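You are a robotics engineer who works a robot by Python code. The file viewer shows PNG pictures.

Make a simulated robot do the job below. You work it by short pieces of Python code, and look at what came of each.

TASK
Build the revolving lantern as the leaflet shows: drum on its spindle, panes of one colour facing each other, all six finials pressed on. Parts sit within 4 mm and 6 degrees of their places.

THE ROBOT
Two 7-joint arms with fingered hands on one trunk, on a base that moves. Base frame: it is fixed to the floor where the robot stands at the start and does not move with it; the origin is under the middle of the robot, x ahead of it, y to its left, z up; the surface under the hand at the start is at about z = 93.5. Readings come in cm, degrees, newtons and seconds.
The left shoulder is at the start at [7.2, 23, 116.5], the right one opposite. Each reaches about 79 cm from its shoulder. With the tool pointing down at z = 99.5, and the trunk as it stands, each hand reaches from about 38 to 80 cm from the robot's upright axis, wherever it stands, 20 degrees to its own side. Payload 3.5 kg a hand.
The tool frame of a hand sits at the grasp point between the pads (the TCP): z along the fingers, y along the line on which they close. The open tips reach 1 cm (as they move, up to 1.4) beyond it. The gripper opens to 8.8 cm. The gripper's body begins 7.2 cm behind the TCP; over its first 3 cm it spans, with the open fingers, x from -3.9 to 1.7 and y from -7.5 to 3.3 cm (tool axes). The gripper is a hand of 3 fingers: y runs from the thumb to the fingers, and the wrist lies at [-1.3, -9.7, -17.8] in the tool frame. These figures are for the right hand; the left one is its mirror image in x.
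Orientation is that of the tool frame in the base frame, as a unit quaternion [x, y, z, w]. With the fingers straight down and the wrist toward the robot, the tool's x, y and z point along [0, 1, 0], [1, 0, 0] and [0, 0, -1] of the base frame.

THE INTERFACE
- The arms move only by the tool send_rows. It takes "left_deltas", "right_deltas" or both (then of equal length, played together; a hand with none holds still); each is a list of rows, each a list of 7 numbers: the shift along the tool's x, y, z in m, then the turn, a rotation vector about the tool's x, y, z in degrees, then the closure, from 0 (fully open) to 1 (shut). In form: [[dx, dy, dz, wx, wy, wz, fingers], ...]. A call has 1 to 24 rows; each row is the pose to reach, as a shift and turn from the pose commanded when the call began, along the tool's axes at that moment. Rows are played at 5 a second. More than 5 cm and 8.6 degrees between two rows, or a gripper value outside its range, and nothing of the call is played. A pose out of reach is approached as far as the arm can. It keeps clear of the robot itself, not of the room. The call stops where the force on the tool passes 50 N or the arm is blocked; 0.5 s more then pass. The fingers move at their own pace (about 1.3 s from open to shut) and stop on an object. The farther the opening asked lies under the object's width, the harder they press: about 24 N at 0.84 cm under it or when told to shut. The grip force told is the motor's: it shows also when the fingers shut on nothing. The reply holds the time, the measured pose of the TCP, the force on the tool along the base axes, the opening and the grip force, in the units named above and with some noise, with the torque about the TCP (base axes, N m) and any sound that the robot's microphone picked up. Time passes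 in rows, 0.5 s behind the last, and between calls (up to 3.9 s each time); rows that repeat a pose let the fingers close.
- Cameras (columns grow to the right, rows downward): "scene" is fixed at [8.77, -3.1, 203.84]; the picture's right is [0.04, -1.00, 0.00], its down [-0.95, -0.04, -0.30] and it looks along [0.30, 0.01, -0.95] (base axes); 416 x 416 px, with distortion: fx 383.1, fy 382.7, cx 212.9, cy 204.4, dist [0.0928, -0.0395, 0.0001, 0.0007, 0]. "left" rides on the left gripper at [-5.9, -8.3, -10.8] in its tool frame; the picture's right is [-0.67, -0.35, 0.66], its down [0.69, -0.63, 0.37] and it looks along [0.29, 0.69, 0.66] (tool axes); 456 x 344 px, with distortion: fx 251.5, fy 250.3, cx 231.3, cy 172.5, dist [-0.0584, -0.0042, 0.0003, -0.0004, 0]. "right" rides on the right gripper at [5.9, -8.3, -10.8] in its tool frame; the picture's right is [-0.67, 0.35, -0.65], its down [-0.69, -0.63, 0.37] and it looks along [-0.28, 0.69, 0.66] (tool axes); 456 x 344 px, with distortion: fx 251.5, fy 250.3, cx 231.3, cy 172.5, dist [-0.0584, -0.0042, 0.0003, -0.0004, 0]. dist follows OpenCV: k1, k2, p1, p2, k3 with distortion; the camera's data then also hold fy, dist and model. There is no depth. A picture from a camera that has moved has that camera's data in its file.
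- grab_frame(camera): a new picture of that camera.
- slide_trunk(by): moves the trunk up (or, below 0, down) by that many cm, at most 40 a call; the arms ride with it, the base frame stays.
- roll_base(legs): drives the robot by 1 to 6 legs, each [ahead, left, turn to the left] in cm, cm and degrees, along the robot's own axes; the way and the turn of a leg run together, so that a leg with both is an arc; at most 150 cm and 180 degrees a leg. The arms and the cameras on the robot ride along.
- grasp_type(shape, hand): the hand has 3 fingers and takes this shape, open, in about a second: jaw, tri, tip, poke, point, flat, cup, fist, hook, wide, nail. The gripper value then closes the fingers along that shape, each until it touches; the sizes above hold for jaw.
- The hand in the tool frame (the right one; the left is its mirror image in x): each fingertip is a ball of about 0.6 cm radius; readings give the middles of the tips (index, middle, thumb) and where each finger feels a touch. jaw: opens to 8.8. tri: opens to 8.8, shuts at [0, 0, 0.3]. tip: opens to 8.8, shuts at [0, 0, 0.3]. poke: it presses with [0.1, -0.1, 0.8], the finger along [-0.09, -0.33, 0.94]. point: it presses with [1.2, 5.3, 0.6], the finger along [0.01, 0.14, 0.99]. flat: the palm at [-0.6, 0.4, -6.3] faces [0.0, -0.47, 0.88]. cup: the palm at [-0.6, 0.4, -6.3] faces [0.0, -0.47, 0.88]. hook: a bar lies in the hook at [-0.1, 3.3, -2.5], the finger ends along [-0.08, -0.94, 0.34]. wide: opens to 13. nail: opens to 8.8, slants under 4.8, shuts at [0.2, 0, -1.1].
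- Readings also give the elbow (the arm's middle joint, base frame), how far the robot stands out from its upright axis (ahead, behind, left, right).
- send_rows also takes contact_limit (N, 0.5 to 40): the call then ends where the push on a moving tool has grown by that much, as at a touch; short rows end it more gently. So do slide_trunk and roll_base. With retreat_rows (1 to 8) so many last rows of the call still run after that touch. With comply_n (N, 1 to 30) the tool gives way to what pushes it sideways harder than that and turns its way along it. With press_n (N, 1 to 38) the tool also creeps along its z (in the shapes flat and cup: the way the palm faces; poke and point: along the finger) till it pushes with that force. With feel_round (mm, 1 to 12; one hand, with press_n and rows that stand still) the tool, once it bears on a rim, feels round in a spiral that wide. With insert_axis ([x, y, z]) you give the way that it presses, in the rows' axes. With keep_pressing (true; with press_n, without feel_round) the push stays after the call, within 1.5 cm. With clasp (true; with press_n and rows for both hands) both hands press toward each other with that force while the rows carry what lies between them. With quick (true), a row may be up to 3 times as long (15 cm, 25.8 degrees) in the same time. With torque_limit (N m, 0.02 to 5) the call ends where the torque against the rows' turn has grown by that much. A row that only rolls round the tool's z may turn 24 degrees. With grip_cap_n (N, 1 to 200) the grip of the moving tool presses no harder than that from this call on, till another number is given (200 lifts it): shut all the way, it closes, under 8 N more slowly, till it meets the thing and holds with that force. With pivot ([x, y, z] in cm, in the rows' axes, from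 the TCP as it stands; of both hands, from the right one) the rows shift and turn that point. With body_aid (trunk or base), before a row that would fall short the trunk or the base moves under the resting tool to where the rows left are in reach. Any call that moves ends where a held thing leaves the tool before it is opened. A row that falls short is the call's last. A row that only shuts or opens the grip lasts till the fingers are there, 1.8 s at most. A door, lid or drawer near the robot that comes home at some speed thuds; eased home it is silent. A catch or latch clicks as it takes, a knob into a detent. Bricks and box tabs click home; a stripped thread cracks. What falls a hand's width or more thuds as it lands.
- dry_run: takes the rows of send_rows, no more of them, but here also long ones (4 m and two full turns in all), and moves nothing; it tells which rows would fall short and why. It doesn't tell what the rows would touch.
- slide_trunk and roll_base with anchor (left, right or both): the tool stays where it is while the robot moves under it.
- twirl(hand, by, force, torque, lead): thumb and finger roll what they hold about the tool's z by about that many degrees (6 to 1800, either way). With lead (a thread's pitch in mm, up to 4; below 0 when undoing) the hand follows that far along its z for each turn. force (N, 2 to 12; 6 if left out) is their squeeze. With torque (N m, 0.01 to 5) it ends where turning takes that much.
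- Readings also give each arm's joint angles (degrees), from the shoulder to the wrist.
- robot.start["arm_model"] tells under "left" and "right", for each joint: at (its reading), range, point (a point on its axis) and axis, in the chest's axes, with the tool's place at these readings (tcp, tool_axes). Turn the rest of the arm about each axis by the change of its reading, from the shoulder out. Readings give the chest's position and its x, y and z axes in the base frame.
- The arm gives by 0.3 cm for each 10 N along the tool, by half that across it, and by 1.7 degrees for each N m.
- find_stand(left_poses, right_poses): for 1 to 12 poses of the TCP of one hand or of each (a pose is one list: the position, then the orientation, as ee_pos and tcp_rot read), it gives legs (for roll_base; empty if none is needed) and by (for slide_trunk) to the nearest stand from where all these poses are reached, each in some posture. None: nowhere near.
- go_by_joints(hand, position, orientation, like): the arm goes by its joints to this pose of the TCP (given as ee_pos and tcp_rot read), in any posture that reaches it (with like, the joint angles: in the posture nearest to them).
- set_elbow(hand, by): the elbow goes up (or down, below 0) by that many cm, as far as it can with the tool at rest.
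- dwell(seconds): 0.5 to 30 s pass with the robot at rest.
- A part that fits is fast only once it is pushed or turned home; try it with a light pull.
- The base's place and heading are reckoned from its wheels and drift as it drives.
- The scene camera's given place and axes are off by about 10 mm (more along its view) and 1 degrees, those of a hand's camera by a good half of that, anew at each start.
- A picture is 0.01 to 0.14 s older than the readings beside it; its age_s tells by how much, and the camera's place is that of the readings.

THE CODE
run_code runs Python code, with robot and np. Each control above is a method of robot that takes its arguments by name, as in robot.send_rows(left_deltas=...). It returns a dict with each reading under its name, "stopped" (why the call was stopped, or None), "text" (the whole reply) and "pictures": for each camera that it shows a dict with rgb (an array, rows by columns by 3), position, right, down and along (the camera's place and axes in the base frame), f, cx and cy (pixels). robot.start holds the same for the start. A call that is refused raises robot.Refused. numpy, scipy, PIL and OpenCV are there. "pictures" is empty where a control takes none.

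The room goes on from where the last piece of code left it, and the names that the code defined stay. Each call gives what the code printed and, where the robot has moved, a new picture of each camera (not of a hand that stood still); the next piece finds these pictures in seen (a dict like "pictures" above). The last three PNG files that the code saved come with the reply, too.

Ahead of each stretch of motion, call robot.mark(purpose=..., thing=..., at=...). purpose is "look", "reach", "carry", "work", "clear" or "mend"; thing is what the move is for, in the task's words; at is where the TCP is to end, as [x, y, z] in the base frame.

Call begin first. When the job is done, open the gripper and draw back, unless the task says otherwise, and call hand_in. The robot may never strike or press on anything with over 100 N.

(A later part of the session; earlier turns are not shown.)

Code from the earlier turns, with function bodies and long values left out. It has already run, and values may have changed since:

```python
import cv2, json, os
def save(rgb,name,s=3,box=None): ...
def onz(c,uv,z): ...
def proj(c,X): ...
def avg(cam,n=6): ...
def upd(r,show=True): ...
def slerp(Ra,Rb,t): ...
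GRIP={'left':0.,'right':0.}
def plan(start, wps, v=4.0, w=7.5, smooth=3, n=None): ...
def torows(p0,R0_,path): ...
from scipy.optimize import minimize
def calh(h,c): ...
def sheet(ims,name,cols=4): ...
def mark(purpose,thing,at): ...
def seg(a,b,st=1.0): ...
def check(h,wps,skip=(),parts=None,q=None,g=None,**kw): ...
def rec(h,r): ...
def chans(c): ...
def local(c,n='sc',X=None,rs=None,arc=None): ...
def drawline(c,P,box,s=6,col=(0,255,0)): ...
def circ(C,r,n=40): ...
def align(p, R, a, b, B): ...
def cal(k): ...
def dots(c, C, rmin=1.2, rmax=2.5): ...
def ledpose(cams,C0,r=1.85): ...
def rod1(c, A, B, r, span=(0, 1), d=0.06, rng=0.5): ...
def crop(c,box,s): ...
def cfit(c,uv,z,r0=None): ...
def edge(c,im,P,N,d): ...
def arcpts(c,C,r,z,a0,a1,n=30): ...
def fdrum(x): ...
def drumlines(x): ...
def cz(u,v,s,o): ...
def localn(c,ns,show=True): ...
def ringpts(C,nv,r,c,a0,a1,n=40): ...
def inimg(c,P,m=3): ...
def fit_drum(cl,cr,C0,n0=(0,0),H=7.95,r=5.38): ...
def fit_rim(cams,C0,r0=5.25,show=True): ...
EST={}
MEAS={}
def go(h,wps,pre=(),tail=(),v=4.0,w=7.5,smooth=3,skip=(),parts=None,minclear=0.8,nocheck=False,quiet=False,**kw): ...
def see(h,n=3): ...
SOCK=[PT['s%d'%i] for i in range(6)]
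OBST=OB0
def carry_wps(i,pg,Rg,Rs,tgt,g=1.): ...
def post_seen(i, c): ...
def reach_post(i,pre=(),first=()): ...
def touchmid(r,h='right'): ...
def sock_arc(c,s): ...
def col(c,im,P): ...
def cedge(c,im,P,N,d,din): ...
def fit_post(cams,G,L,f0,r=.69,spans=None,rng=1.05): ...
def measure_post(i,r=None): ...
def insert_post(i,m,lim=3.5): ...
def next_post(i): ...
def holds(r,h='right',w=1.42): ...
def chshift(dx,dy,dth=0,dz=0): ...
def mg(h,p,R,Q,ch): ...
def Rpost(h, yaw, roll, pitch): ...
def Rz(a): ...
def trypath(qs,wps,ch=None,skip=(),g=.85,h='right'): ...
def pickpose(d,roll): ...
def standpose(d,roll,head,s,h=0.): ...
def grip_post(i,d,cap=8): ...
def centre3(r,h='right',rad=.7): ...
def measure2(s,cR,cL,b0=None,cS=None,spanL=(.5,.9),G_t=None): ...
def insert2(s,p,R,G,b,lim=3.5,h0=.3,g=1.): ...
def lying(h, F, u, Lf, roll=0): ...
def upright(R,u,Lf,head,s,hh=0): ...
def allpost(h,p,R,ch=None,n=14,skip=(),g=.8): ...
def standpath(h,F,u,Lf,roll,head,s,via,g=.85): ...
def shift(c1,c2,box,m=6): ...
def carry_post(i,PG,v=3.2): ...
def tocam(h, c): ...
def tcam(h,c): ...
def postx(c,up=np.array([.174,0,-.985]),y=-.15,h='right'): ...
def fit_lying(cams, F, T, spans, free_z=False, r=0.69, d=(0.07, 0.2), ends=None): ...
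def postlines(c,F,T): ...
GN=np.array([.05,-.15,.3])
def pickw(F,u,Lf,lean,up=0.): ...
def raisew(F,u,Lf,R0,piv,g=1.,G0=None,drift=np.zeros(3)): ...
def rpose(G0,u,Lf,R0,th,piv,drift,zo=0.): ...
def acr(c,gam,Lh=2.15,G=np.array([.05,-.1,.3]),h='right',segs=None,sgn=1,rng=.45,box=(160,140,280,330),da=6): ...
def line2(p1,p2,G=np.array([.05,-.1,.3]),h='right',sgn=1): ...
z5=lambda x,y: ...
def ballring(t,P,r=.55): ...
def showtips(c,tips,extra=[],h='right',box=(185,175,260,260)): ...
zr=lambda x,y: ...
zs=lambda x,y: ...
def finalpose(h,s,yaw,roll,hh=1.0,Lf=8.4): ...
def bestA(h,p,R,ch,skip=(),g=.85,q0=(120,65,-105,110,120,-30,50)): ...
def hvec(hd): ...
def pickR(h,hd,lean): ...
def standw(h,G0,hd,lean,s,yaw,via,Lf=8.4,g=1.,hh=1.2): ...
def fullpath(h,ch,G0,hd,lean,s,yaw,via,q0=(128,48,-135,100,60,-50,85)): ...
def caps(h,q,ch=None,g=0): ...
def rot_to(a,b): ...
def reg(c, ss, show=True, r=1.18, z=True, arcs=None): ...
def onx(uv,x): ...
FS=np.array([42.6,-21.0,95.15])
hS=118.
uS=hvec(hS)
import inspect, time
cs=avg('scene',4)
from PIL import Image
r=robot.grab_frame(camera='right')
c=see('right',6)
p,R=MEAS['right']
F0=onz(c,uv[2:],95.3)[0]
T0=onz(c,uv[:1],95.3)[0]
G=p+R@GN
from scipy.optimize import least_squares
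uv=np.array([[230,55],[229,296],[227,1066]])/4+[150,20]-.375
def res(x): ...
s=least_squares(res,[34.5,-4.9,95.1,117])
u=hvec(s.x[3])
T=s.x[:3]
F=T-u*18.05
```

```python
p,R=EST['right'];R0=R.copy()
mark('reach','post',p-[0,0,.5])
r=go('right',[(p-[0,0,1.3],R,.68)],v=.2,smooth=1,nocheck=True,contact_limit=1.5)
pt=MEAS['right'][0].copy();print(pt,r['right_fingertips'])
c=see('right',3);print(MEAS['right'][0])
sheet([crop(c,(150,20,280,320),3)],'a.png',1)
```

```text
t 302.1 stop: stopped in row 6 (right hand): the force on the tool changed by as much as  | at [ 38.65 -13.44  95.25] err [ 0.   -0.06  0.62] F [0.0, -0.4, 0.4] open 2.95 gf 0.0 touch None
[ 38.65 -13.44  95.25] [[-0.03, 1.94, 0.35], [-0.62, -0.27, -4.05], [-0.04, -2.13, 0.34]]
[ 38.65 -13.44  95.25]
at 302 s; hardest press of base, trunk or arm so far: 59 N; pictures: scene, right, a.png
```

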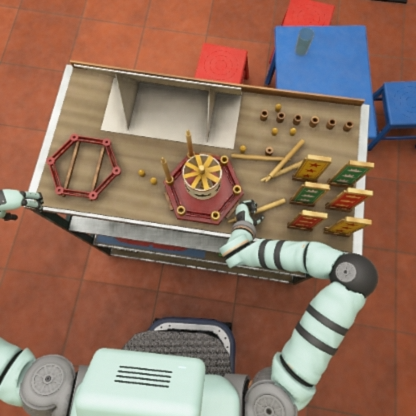

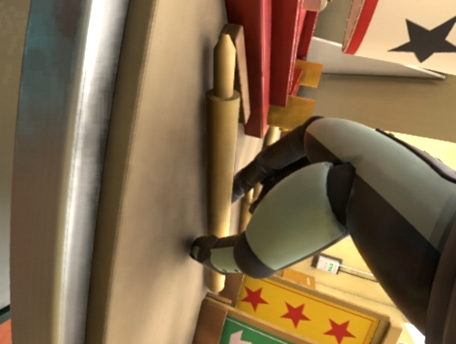

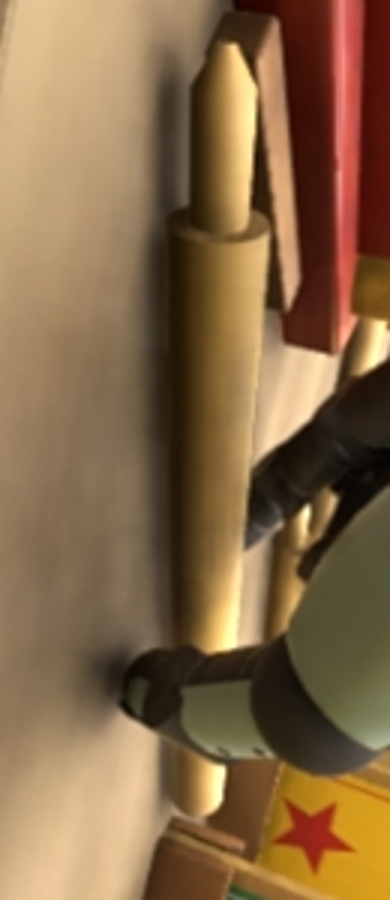

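```python
p,R=EST['right'];R=R0;EST['right']=(p,R)
p1=p+[0,0,.2]
r=go('right',[(p1,R,.72)],tail=(.8,.88,1.,1.,1.,1.),v=.25,smooth=1,nocheck=True,grip_cap_n=3.5)
c1=see('right',3);print(MEAS['right'][0],r['right_fingertips'],acr(c1,48,Lh=7.5,segs=[(1.,7.3,.69)],box=(150,20,280,320))[:3])
r=go('right',[(p1-[0,0,.28],R,1.)],tail=(1.,1.),v=.15,smooth=1,nocheck=True)
c2=see('right',3);a=acr(c2,48,Lh=7.5,segs=[(1.,7.3,.69)],box=(150,20,280,320));print(MEAS['right'][0],r['right_fingertips'],a[:3],r.get('right_mean force'))
sheet([crop(c1,(150,20,280,320),4),a[3]],'a.png',2)
```

```text
t 304.3 stop: - | at [ 38.64 -13.4   95.5 ] err [0.02 0.02 0.08] F [0.6, 0.0, 1.2] open 1.13 gf 3.3 touch [[0.09, 0.68, 0.37], None, [0.03, -0.58, 0.23]]
[ 38.64 -13.4   95.5 ] [[0.1, 1.08, 0.32], [-0.82, -0.29, -4.51], [0.05, -1.06, 0.22]] (np.float64(0.029), np.float64(46.6), np.float64(8.7))
 t 305.4 stop: - | at [ 38.62 -13.17  95.41] err [0.01 0.25 0.27] F [-0.7, -0.8, 3.5] open 1.13 gf 3.6 touch [[0.15, 0.72, 0.42], None, [-0.01, -0.57, 0.31]]
[ 38.62 -13.17  95.41] [[0.1, 1.08, 0.32], [-0.82, -0.29, -4.51], [-0.06, -1.09, 0.17]] (np.float64(0.16), np.float64(49.4), np.float64(8.6)) [0.23, -0.01, 3.42]
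at 305 s; hardest press of base, trunk or arm so far: 59 N; pictures: scene, right, a.png
```

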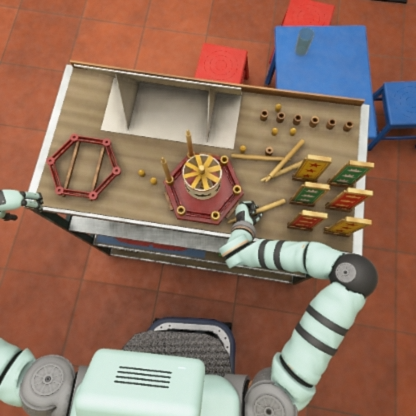

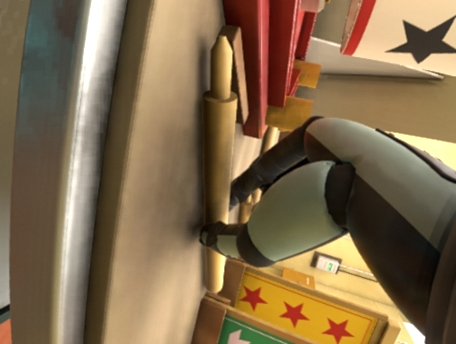

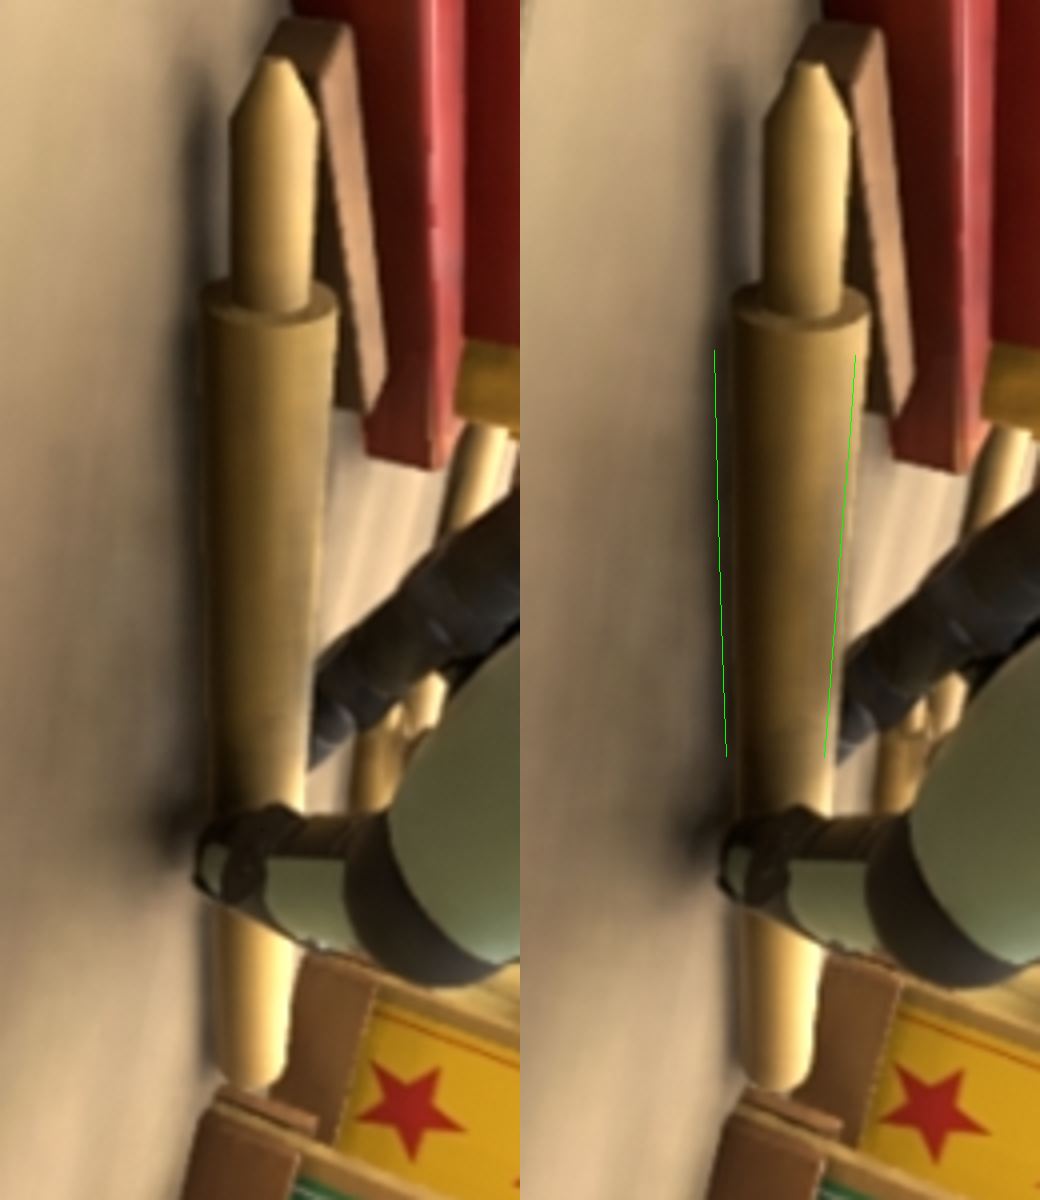

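```python
p,R=EST['right'];R=R0;pS=p.copy();EST['right']=(p,R)
r=go('right',[(p,R,1.)],tail=(1.,)*12,smooth=1,nocheck=True,grip_cap_n=10)
c3=see('right',3);print(r['right_fingertips'],r.get('right_mean force'),shift(c2,c3,(195,30,240,110)))
mark('carry','post',SOCK[0]+[0,0,9.5])
r=go('right',[(p+[0,0,.6],R,1.,.15),(p+[0,0,2.0],R,1.,.35)],smooth=1,nocheck=True)
c4=see('right',3);print(r['right_fingertips'])
sheet([crop(c3,(150,20,280,320),4),crop(c4,(150,20,280,320),4)],'a.png',2)
```

```text
t 308.3 stop: - | at [ 38.62 -13.18  95.42] err [0.01 0.15 0.19] F [-0.4, -0.7, 4.4] open 1.02 gf 9.9 touch [[0.15, 0.65, 0.23], None, [-0.06, -0.63, 0.3]]
[[-0.02, 1.01, 0.27], [-0.71, -0.12, -4.9], [-0.01, -0.97, 0.19]] [-0.01, -0.16, 3.85] (array([-0.38, -0.25]), 1.0)
 t 310.4 stop: - | at [ 38.66 -13.43  97.03] err [ 0.05 -0.1  -0.21] F [-0.4, -0.9, -0.9] open 0.95 gf 9.9 touch [[0.04, 0.66, 0.3], None, [0.2, -0.61, 0.33]]
[[-0.02, 1.01, 0.27], [-0.71, -0.12, -4.9], [0.15, -1.06, 0.2]]
at 310 s; hardest press of base, trunk or arm so far: 59 N; pictures: scene, right, a.png
```

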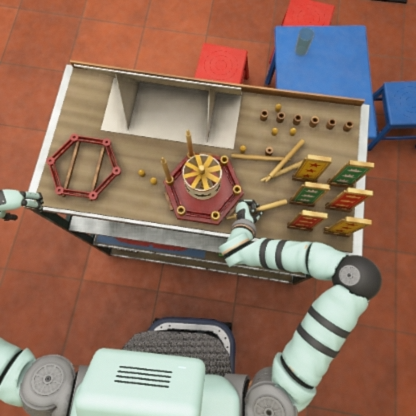

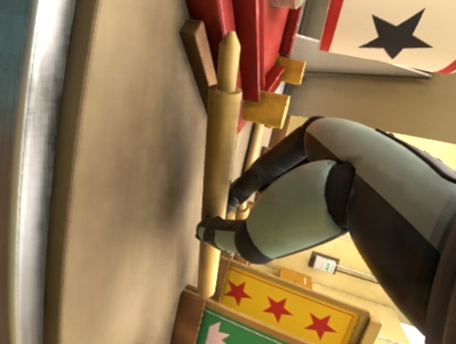

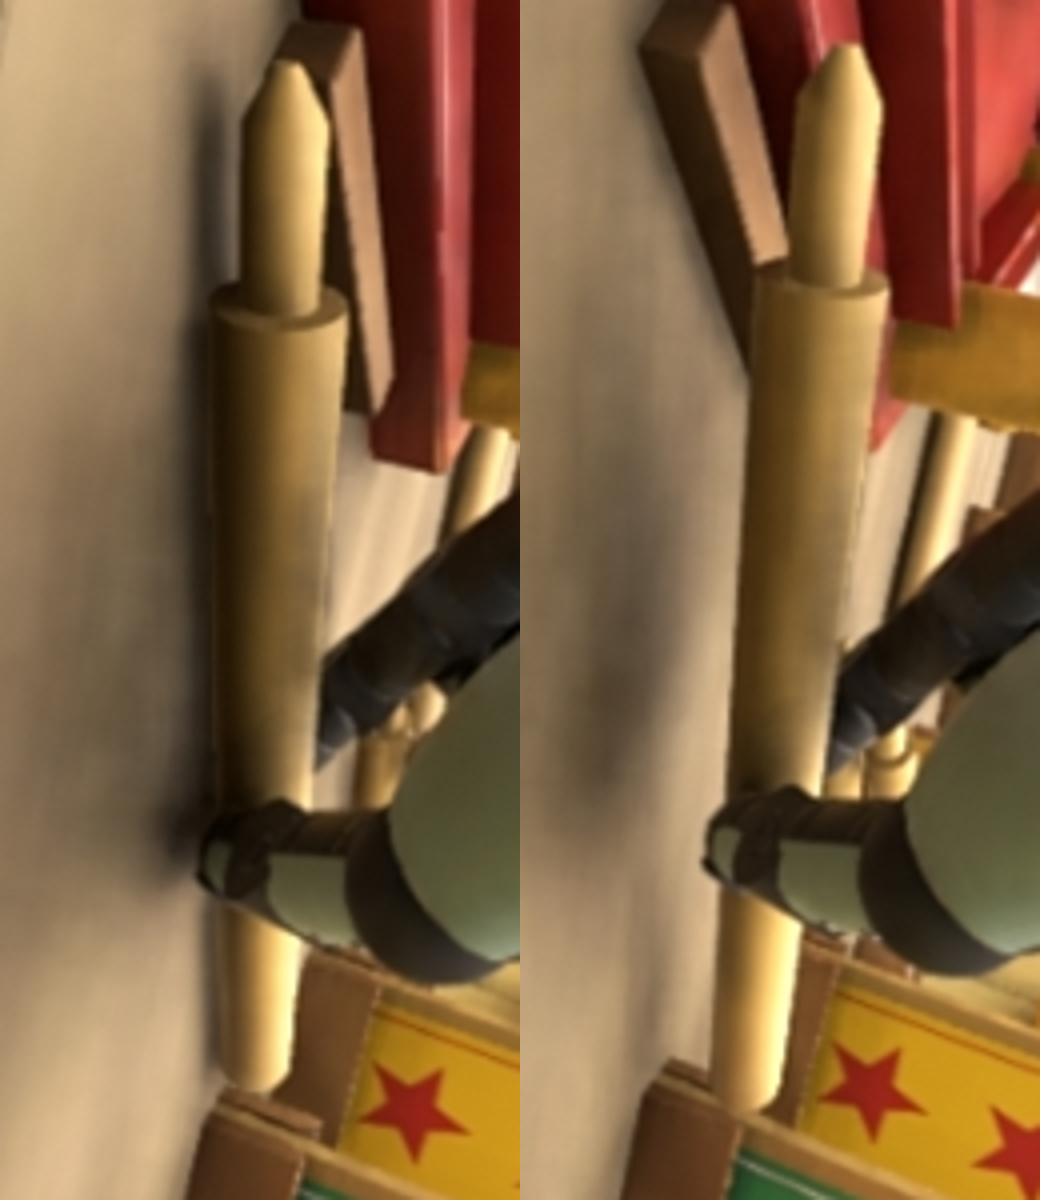

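```python
def postpath(h,w,uT,Lf,obs,G=GN):
    # uT: foot->tip direction in the tool frame
    out=[]
    for p,R,g in w:
        Gw=p+R@G;u=R@uT;P=Gw+u*np.linspace(-Lf,18.05-Lf,25)[:,None]
        d=min((np.linalg.norm(P[:,None]-O[None],axis=2).min(),n) for n,O in obs.items())
        out.append((P[0].round(1),P[-1].round(1),round(d[0],1),d[1]))
    return out
LY={'B':seg(np.array([56.2,-5.,95.15]),np.array([55.55,-23.07,95.15])),'C':seg(np.array([56.75,-30.3,95.15]),np.array([48.5,-14.3,95.15])),'D':seg(np.array([62.4,-26.4,95.2]),np.array([47.5,-15.8,96.6]))}
p,R=EST['right'];G0=p+R@GN-[0,0,1.5]
_,_,w=standw('right',G0,118,48,0,0,(50,-13),Lf=8.25,hh=1.3)
uT=np.array([np.cos(np.radians(48)),0,-np.sin(np.radians(48))]);print(R@uT)
path=plan((p,R,1.),w[1:],v=.7,w=2.2,smooth=3);print(len(path))
for a in postpath('right',path[::3],uT,8.25,{**OBST,**LY}): print(a)
q=check('right',w[1:],skip=('table','s0'),v=.7,w=2.2)
print({k:(len(v),v.min(0).round(1),v.max(0).round(1)) for k,v in OBST.items()})
```

```text
[-0.47  0.88 -0.01]
48
(array([ 42.6, -20.9,  97. ]), array([34.2, -4.9, 97.1]), np.float64(2.2), 'G1')
(array([ 43.5, -20.8,  97.3]), array([35.5, -4.7, 99.1]), np.float64(2.4), 's4')
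(array([ 44.5, -20.6,  97.6]), array([ 37.2,  -4.6, 101.4]), np.float64(3.2), 'G1')
(array([ 45.5, -20.3,  97.9]), array([ 38.8,  -4.5, 103.6]), np.float64(4.1), 'G1')
(array([ 46.3, -19.7,  98.2]), array([ 40.3,  -4.4, 105.8]), np.float64(3.7), 'D')
(array([ 47.1, -19. ,  98.5]), array([ 41.9,  -4.4, 107.8]), np.float64(2.9), 'drum')
(array([ 47.8, -18.1,  98.8]), array([ 43.4,  -4.5, 109.8]), np.float64(2.9), 'D')
(array([ 48.4, -17. ,  99. ]), array([ 44.7,  -4.5, 111.5]), np.float64(2.6), 'D')
(array([ 49. , -15.9,  99.4]), array([ 46.1,  -4.7, 113.2]), np.float64(3.0), 'D')
(array([ 49.6, -14.5,  99.6]), array([ 47.3,  -4.8, 114.6]), np.float64(3.8), 'D')
(array([ 50.1, -13. ,  99.8]), array([ 48.5,  -4.9, 115.9]), np.float64(5.0), 'D')
(array([ 50.6, -11.5, 100.1]), array([ 49.5,  -5.1, 116.9]), np.float64(6.1), 'C')
(array([ 51.1,  -9.7, 100. ]), array([ 50.4,  -5.2, 117.5]), np.float64(5.5), 'base')
(array([ 51.6,  -7.9, 100. ]), array([ 51.2,  -5.3, 117.9]), np.float64(4.3), 's0')
(array([ 52.1,  -5.9, 100.1]), array([ 52.1,  -4.9, 118.1]), np.float64(2.5), 's0')
(array([ 52.9,  -3.7, 100.1]), array([ 52.9,  -3.4, 118.2]), np.float64(1.4), 's0')
check right rows 48 ikerr 0.02 margin 21 dq 3 clear (np.float64(1.2), 'fing', 's5') q [103.  57. -88.  70. 128. -39.  52.] elbow [ 18. -29. 122.]
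{'Y1': (65, array([ 49.1, -30.5,  95. ]), array([ 49.7, -23.7, 113. ])), 'G1': (65, array([ 41.8, -29.8,  95. ]), array([ 42.5, -23. , 113. ])), 'R1': (65, array([ 34.4, -29.1,  95. ]), array([ 35. , -22.4, 113. ])), 'Y2': (65, array([ 33.3, -39.4,  95. ]), array([ 33.9, -32.7, 113. ])), 'R2': (65, array([ 40.7, -40.1,  95. ]), array([ 41.4, -33.3, 113. ])), 'G2': (65, array([ 48. , -40.8,  95. ]), array([ 48.6, -34. , 113. ])), 'stand': (1072, array([60.5, -7.3, 94.6]), array([ 82.3,  36.2, 120.8])), 'spindle': (14, array([45. ,  2.9, 96. ]), array([ 45. ,   2.9, 109.6])), 's0': (9, array([52. , -4.1, 98.8]), array([54.4, -1.7, 98.8])), 's1': (9, array([52.9,  5.8, 98.8]), array([55.3,  8.2, 98.8])), 's2': (9, array([44.8, 11.6, 98.8]), array([47.2, 14. , 98.8])), 's3': (9, array([35.7,  7.5, 98.8]), array([38.1,  9.9, 98.8])), 's4': (9, array([34.8, -2.4, 98.8]), array([37.2,  0. , 98.8])), 's5': (9, array([42.9, -8.2, 98.8]), array([45.3, -5.8, 98.8])), 'hs': (9, array([ 56.7, -17.5,  96.9]), array([ 58.9, -15.3,  96.9])), 'drum': (64, array([ 39.9,  -2.3, 100.5]), array([ 50.2,   8.1, 111.4])), 'q2': (16, array([46. , 12.8, 98.8]), array([ 46. ,  12.8, 114.1])), 'q1': (16, array([54.1,  7. , 98.8]), array([ 54.1,   7. , 114.1])), 'base': (72, array([34.2, -8.9, 96. ]), array([55.9, 14.7, 96. ])), 'edge': (67, array([ 26.5, -44. ,  94.5]), array([36.3, 56. , 94.5]))}
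at 310 s; hardest press of base, trunk or arm so far: 59 N; pictures: none, as the robot has not moved
```

```python
WA=w
def runpath(h,path,**kw):
    p0,R0_=EST[h];off=EST[h][0]-MEAS[h][0]
    while path:
        sg,path=path[:24],path[24:]
        r=upd(robot.send_rows(**{h+'_deltas':torows(p0,R0_,sg)},**kw));GRIP[h]=sg[-1][2];p0,R0_=sg[-1][:2]
        if r['stopped']: break
    p,R=rec(h,r);MEAS[h]=(p,R);r['p']=p;r['R']=R
    if r['stopped'] or np.linalg.norm(p-p0)>0.8: EST[h]=(p+0.6*off,R)
    else: EST[h]=(p0+0.35*(p-p0),slerp(R0_,R,.5))
    print(' t',r['time'],'stop:',(r['stopped'] or '-')[:90],'| at',p,'F',r[h+'_force'],'open',r[h+'_opening'],'gf',r[h+'_grip_force'],'touch',r.get(h+'_touch'))
    return r
r=go('right',WA[1:3],v=.7,w=2.2,smooth=3,nocheck=True)
c5=see('right',3)
sheet([crop(c4,(150,20,280,320),4),crop(c5,(150,20,280,320),4)],'a.png',2)
```

```text
t 314.7 stop: - | at [ 45.46 -12.12 103.66] err [ 0.05 -0.04  0.02] F [-0.2, -0.1, -0.5] open 1.04 gf 9.5 touch [[0.12, 0.75, 0.27], None, [0.04, -0.67, 0.3]]
at 315 s; hardest press of base, trunk or arm so far: 59 N; pictures: scene, right, a.png
```

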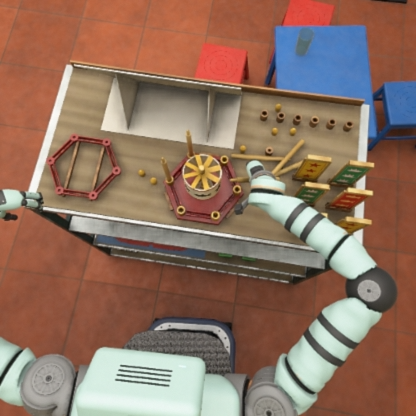

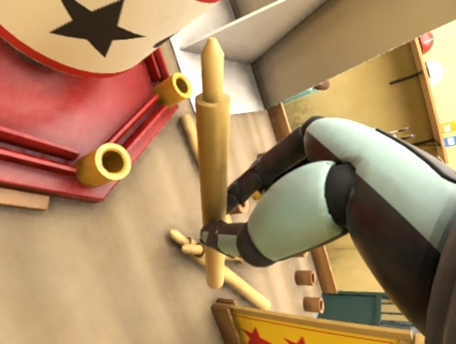

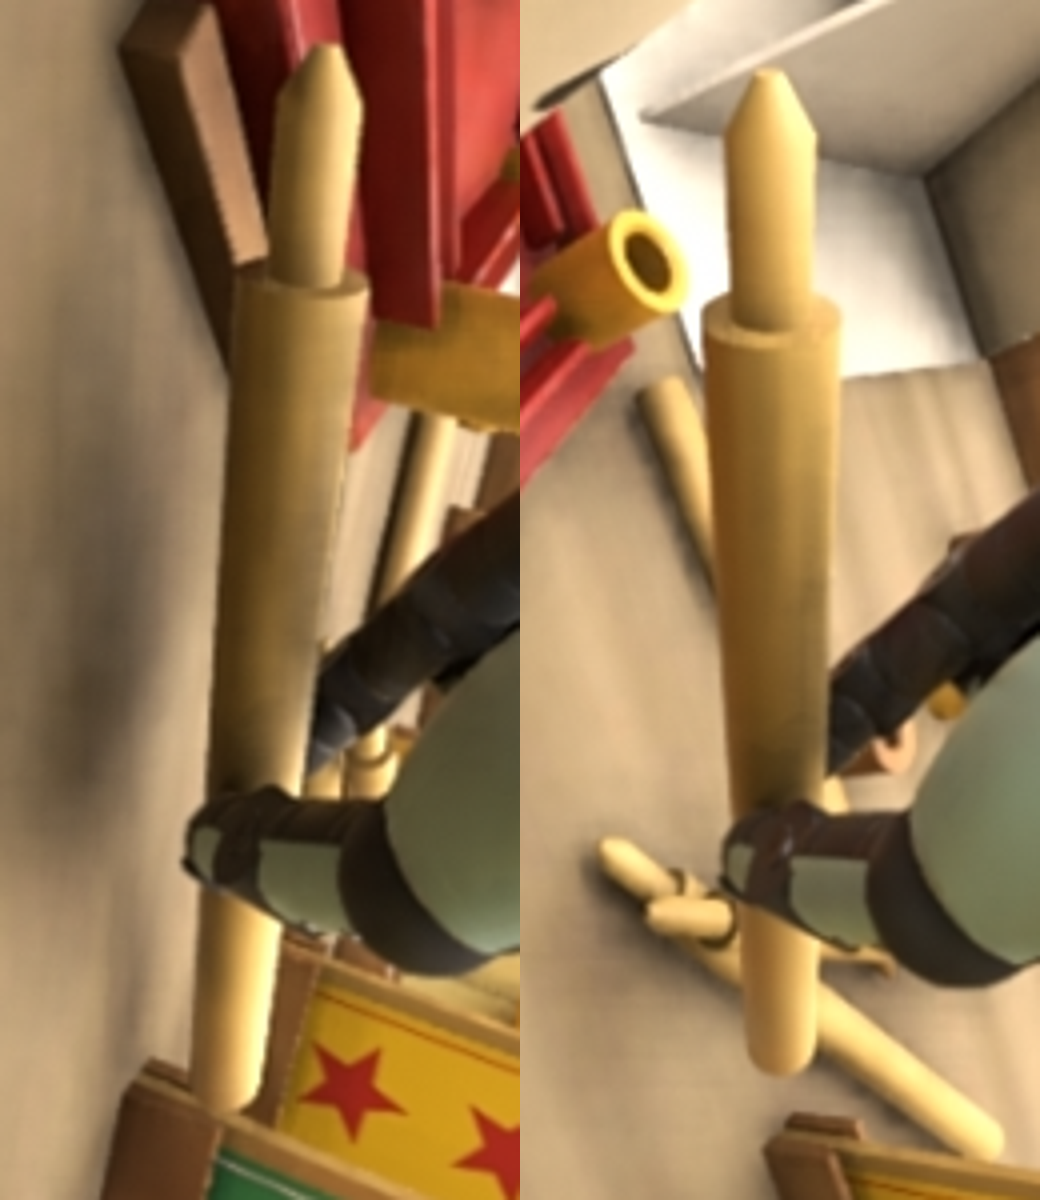

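```python
r=go('right',WA[3:],v=.7,w=2.2,smooth=3,nocheck=True)
c6=see('right',4);print(r['right_fingertips'])
sheet([crop(c5,(150,20,280,320),4),crop(c6,(150,20,280,320),4)],'a.png',2)
```

```text
t 321.9 stop: - | at [ 53.36  -3.09 108.35] err [ 0.05  0.04 -0.2 ] F [1.1, 1.4, -0.3] open 0.93 gf 10.2 touch [[0.12, 0.7, 0.32], None, [0.1, -0.63, 0.3]]
[[0.03, 1.0, 0.32], [-0.71, -0.12, -4.9], [-0.06, -1.03, 0.24]]
at 322 s; hardest press of base, trunk or arm so far: 59 N; pictures: scene, right, a.png
```

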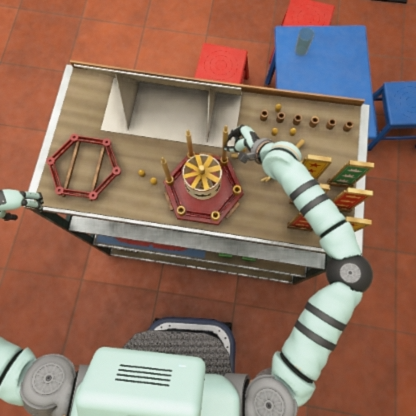

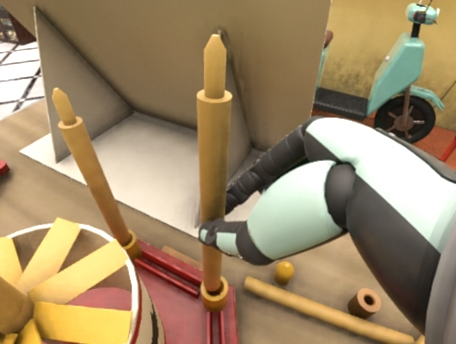

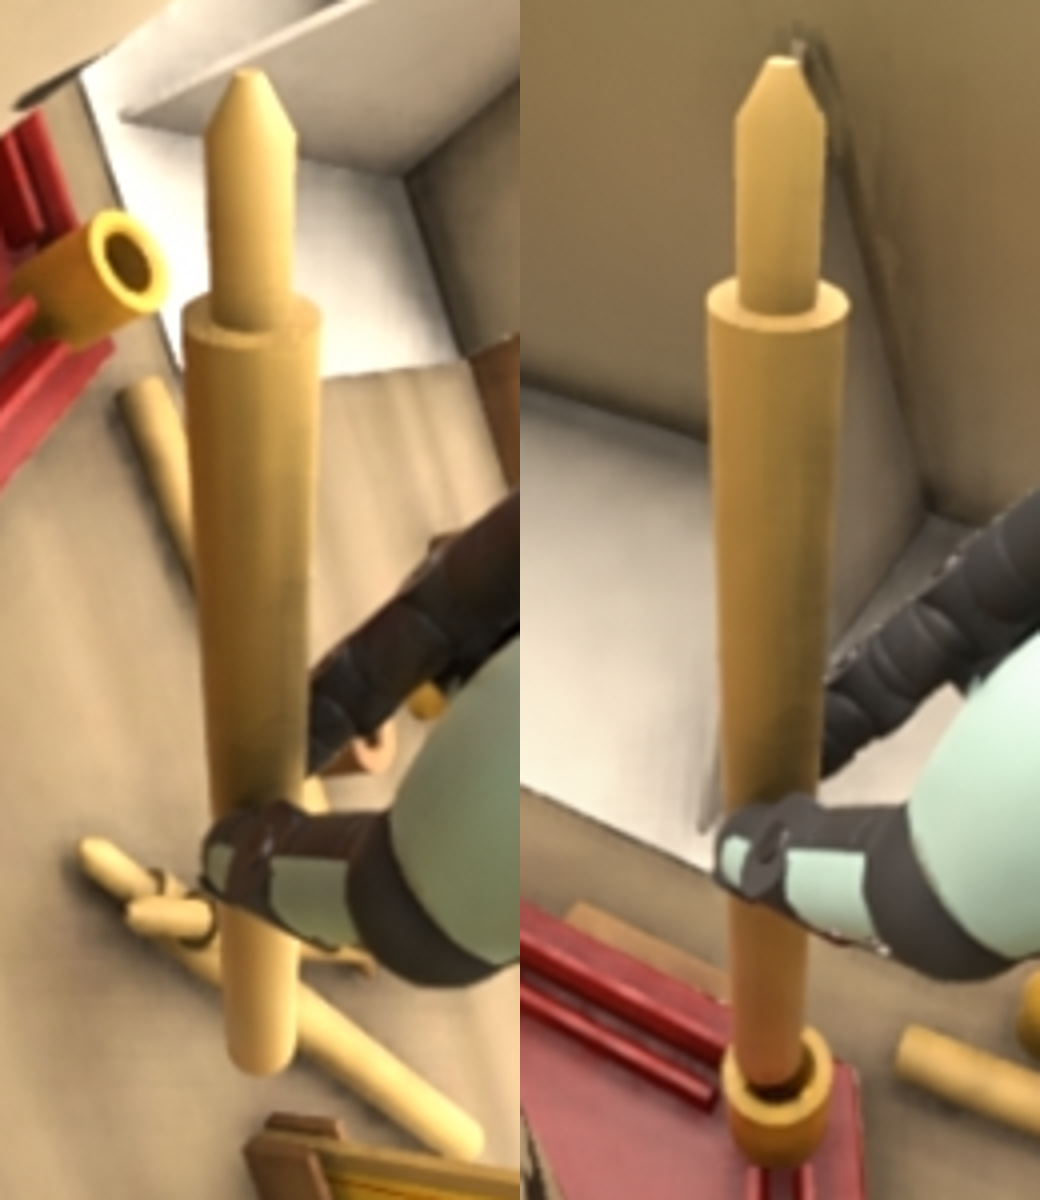

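```python
def gedge(c,im,P,N,d):
    a=col(c,im,P+N*d);b=col(c,im,P-N*d);return np.sqrt(np.linalg.norm(a-b,axis=1)+.5)
def heldpts(c,F,u,spans,r=.69):
    n=np.cross(u,F-c['position']);n/=np.linalg.norm(n);out=[]
    for s0,s1,rr in spans:
        P=F+u*np.linspace(s0,s1,16)[:,None]
        for sg in (-1,1): out.append((P+n*sg*rr,np.tile(n*sg,(16,1))))
    return out
def fit_held(c,F0,u0,Gp,spans,cs=None,sspans=None,wG=30,foot=True,sh=True):
    im=chans(c);ims=chans(cs) if cs else None;e1=np.cross(u0,[1.,0,0]);e1/=np.linalg.norm(e1);e2=np.cross(u0,e1)
    def FU(x):
        u=u0+e1*x[3]/16+e2*x[4]/16;u/=np.linalg.norm(u);return F0+x[:3],u
    def parts(x):
        F,u=FU(x);o=heldpts(c,F,u,spans)
        if foot: o.append(ringpts(F,u,.66,c,-70,70,16))
        if sh: o+= [ringpts(F+u*15.75,u,.69,c,-80,80,16),ringpts(F+u*15.75,u,.69,c,85,130,8),ringpts(F+u*15.75,u,.69,c,-130,-85,8)]
        return o
    def f(x,d):
        F,u=FU(x);s=sum(gedge(c,im,P,N,d*np.linalg.norm(P[0]-c['position'])/15).mean() for P,N in parts(x))
        if cs: s+=sum(gedge(cs,ims,P,N,.15).mean() for P,N in heldpts(cs,F,u,sspans))
        v=Gp-F;v-=u*(v@u);return -s+wG*(v@v)
    best=None;rng=np.random.default_rng(0)
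    for i in range(6):
        x=rng.normal(0,.15,5)*(i>0)
        for d in (.2,.07):
            s=minimize(f,x,args=(d,),method='Nelder-Mead',options=dict(initial_simplex=np.r_[[x],x+np.eye(5)*d],xatol=4e-3,fatol=2e-3,maxfev=500));x=s.x
        if best is None or s.fun<best.fun: best=s
    F,u=FU(best.x);return F,u,-best.fun,[P for P,N in parts(best.x)]
cr,e=reg(c6,[0,1],arcs=[sock_arc(c6,0),sock_arc(c6,1)])
cl,el=local(c6,X=SOCK[0],n='s0',arc=None);print('local',el)
p,R=MEAS['right'];print(p,R@uT)
cs=cal('S');cs['rgb']=avg('scene',6)['rgb']
Gp=p-e+R@np.array([.05,-.1,.3])
F,u,s,L=fit_held(cr,Gp-[0,0,8.25],np.array([0,0,1.]),Gp,[(.3,4.5,.69),(9.5,15.5,.69),(16.1,17.1,.4)],wG=5)
print('foot-sock',F-SOCK[0],'u',u,s,'G off',Gp-F-u*((Gp-F)@u),(Gp-F)@u)
sheet([drawline(cr,L+[circ(SOCK[0],1.18),circ(SOCK[0],.74)],(170,20,260,320),5),drawline(cs,postlines(cs,F,F+u*18.05),(200,115,250,175),16)],'a.png',2)
```

```text
  reg [-0.    0.19 -0.12] 27.3
local [-0.07  0.16  0.  ]
[ 53.36  -3.09 108.35] [0. 0. 1.]
foot-sock [-0.33  0.03  1.45] u [ 0.04 -0.    1.  ] 71.81881948429346 G off [ 0.1  -0.17 -0.  ] 8.022221666584697
at 322 s; hardest press of base, trunk or arm so far: 59 N; pictures: a.png
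```

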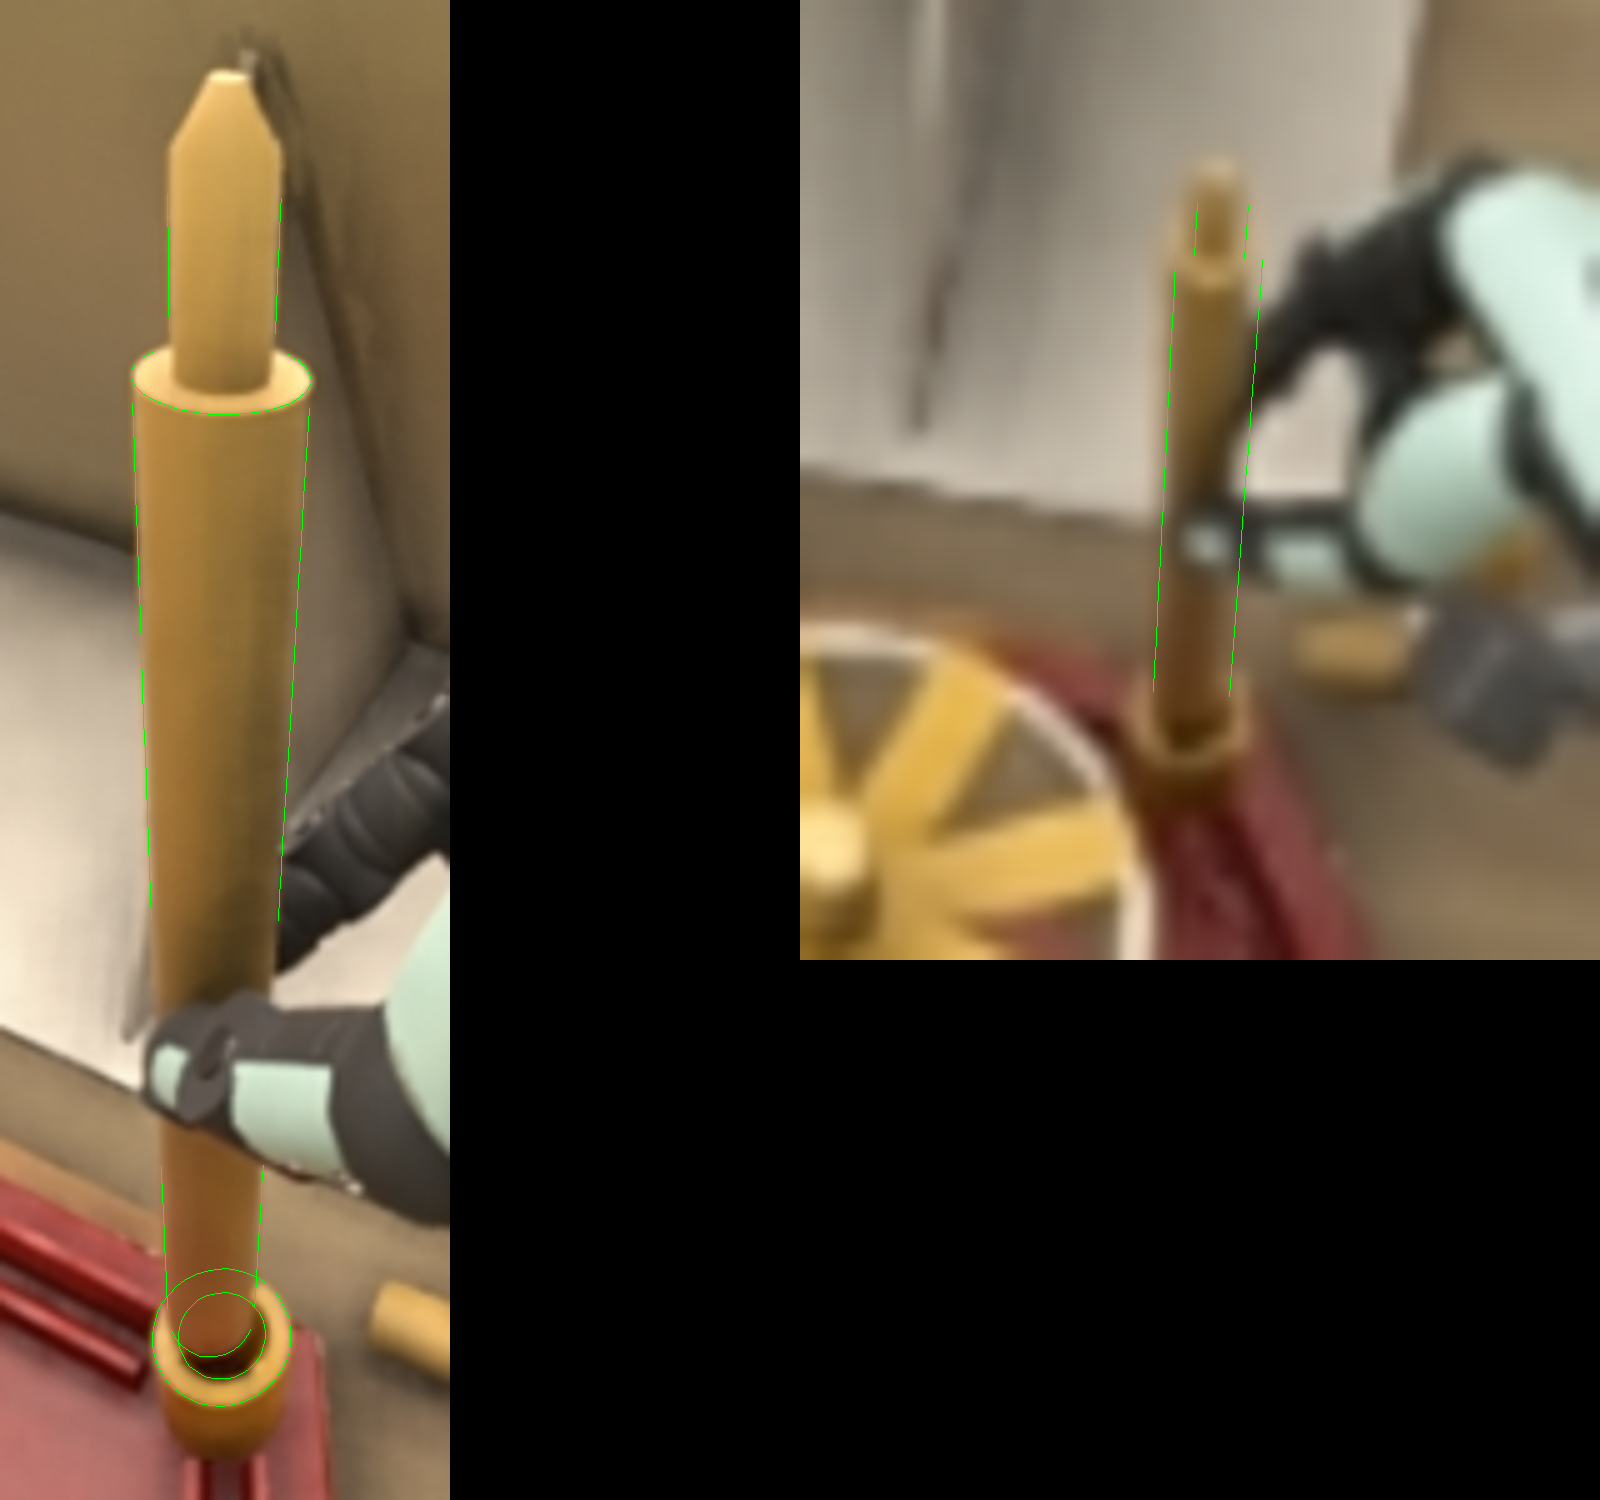

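```python
EST['right']=(p-e,R)
pn,Rn=align(p-e,R,F+u*8,F,SOCK[0]+[0,0,.5])
r=go('right',[(pn,Rn,1.)],v=.35,w=1.,smooth=2,nocheck=True)
def measure(h,s,Lf,spans,ss=None,wG=5,box=(170,20,260,320),ez=None):
    c=see(h,4);ss=ss or [s];cr,e=reg(c,ss,arcs=[sock_arc(c,k) for k in ss]);p,R=MEAS[h]
    Gp=p-e+R@(np.array([.05,-.1,.3])*([1,1,1] if h=='right' else [-1,1,1]))
    F,u,sc,L=fit_held(cr,Gp-[0,0,Lf],np.array([0,0,1.]),Gp,spans,wG=wG)
    print('foot-sock',F-SOCK[s],'tilt',np.degrees(u[:2]).round(1),round(sc,1),'G off',Gp-F-u*((Gp-F)@u),round((Gp-F)@u,2))
    return p-e,R,F,u,drawline(cr,L+[circ(SOCK[s],1.18),circ(SOCK[s],.74)],box,5),cr
SP=[(.3,4.5,.69),(9.5,15.5,.69),(16.1,17.1,.4)]
p,R,F,u,im,cr=measure('right',0,8.05,SP,[0,1])
sheet([im,crop(cr,(190,255,240,315),16)],'a.png',2)
```

```text
t 323.3 stop: - | at [ 53.31  -3.12 107.46] err [-0.04  0.19 -0.07] F [0.1, 0.8, 0.0] open 0.93 gf 9.6 touch [[0.08, 0.74, 0.35], None, [0.12, -0.55, 0.25]]
  reg [-0.01  0.16 -0.06] 22.8
foot-sock [-0.34 -0.1   0.51] tilt [1.  0.5] 74.0 G off [ 0.26 -0.1  -0.  ] 8.01
at 323 s; hardest press of base, trunk or arm so far: 59 N; pictures: scene, right, a.png
```

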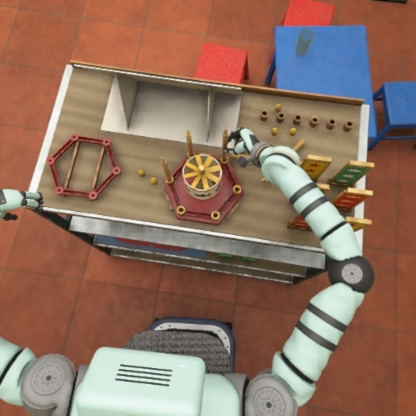

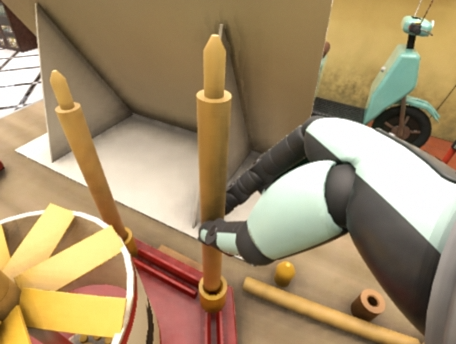

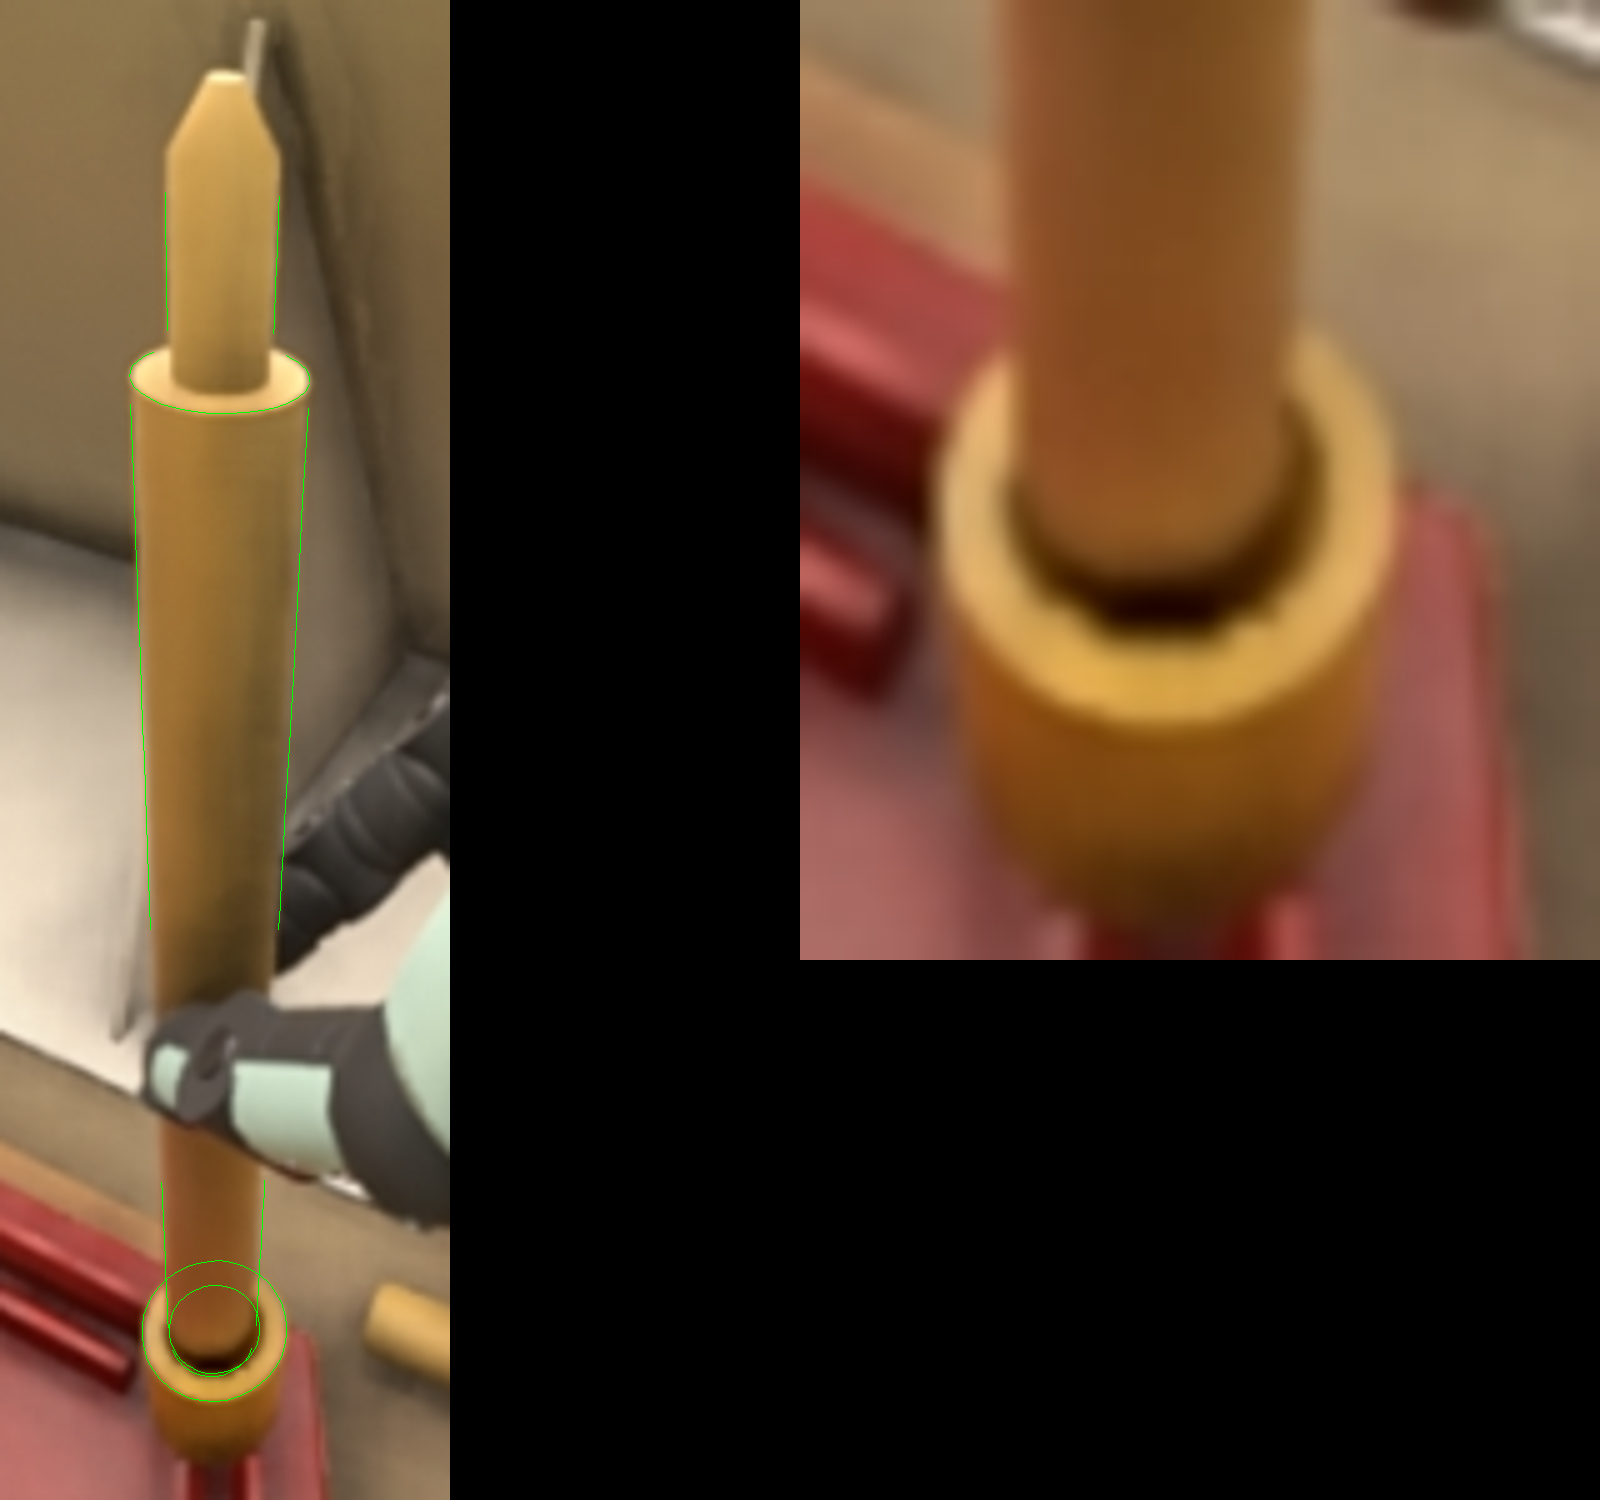

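```python
c7=cr
def fit_tool(h,c,Lf,uT,spans,foot=True,wG=5):
    t=tcam(h,c);Gt=np.array([.05,-.1,.3])*([1,1,1] if h=='right' else [-1,1,1])
    F,u,sc,L=fit_held(t,Gt-uT*Lf,uT,Gt,spans,wG=wG,foot=foot);v=Gt-F;print('tool fit F',F,'u',u,round(sc,1),'G off',v-u*(v@u),round(v@u,2));return F,u
Ft,ut=fit_tool('right',c6,8.05,uT,SP)
Ft2,ut2=fit_tool('right',c7,8.05,uT,SP,foot=False)
print(shift(c6,c7,(195,85,235,130)),shift(c6,c7,(200,258,225,280)))
for a,b in((Ft,ut),(Ft2,ut2)): print(p+R@a-SOCK[0],np.degrees((R@b)[:2]))
F=p+R@Ft;u=R@ut
sheet([drawline(cr,postlines(cr,F,F+u*18)+[ringpts(F,u,.66,cr,-80,80)[0],circ(SOCK[0],1.18),circ(SOCK[0],.74)],(190,255,240,315),16)],'a.png',1)
```

```text
tool fit F [-5.16 -0.51  6.39] u [ 0.67  0.04 -0.74] 71.8 G off [-0.13  0.1  -0.11] 8.02
tool fit F [-5.11 -0.28  6.48] u [ 0.66  0.03 -0.75] 63.8 G off [-0.18 -0.04 -0.16] 8.05
(array([-0.25,  0.  ]), 0.99) (array([ 0.  , -0.88]), 0.96)
[-0.05  0.04  0.49] [ 0.13 -0.05]
[0.18 0.15 0.47] [-0.51 -0.3 ]
at 323 s; hardest press of base, trunk or arm so far: 59 N; pictures: a.png
```

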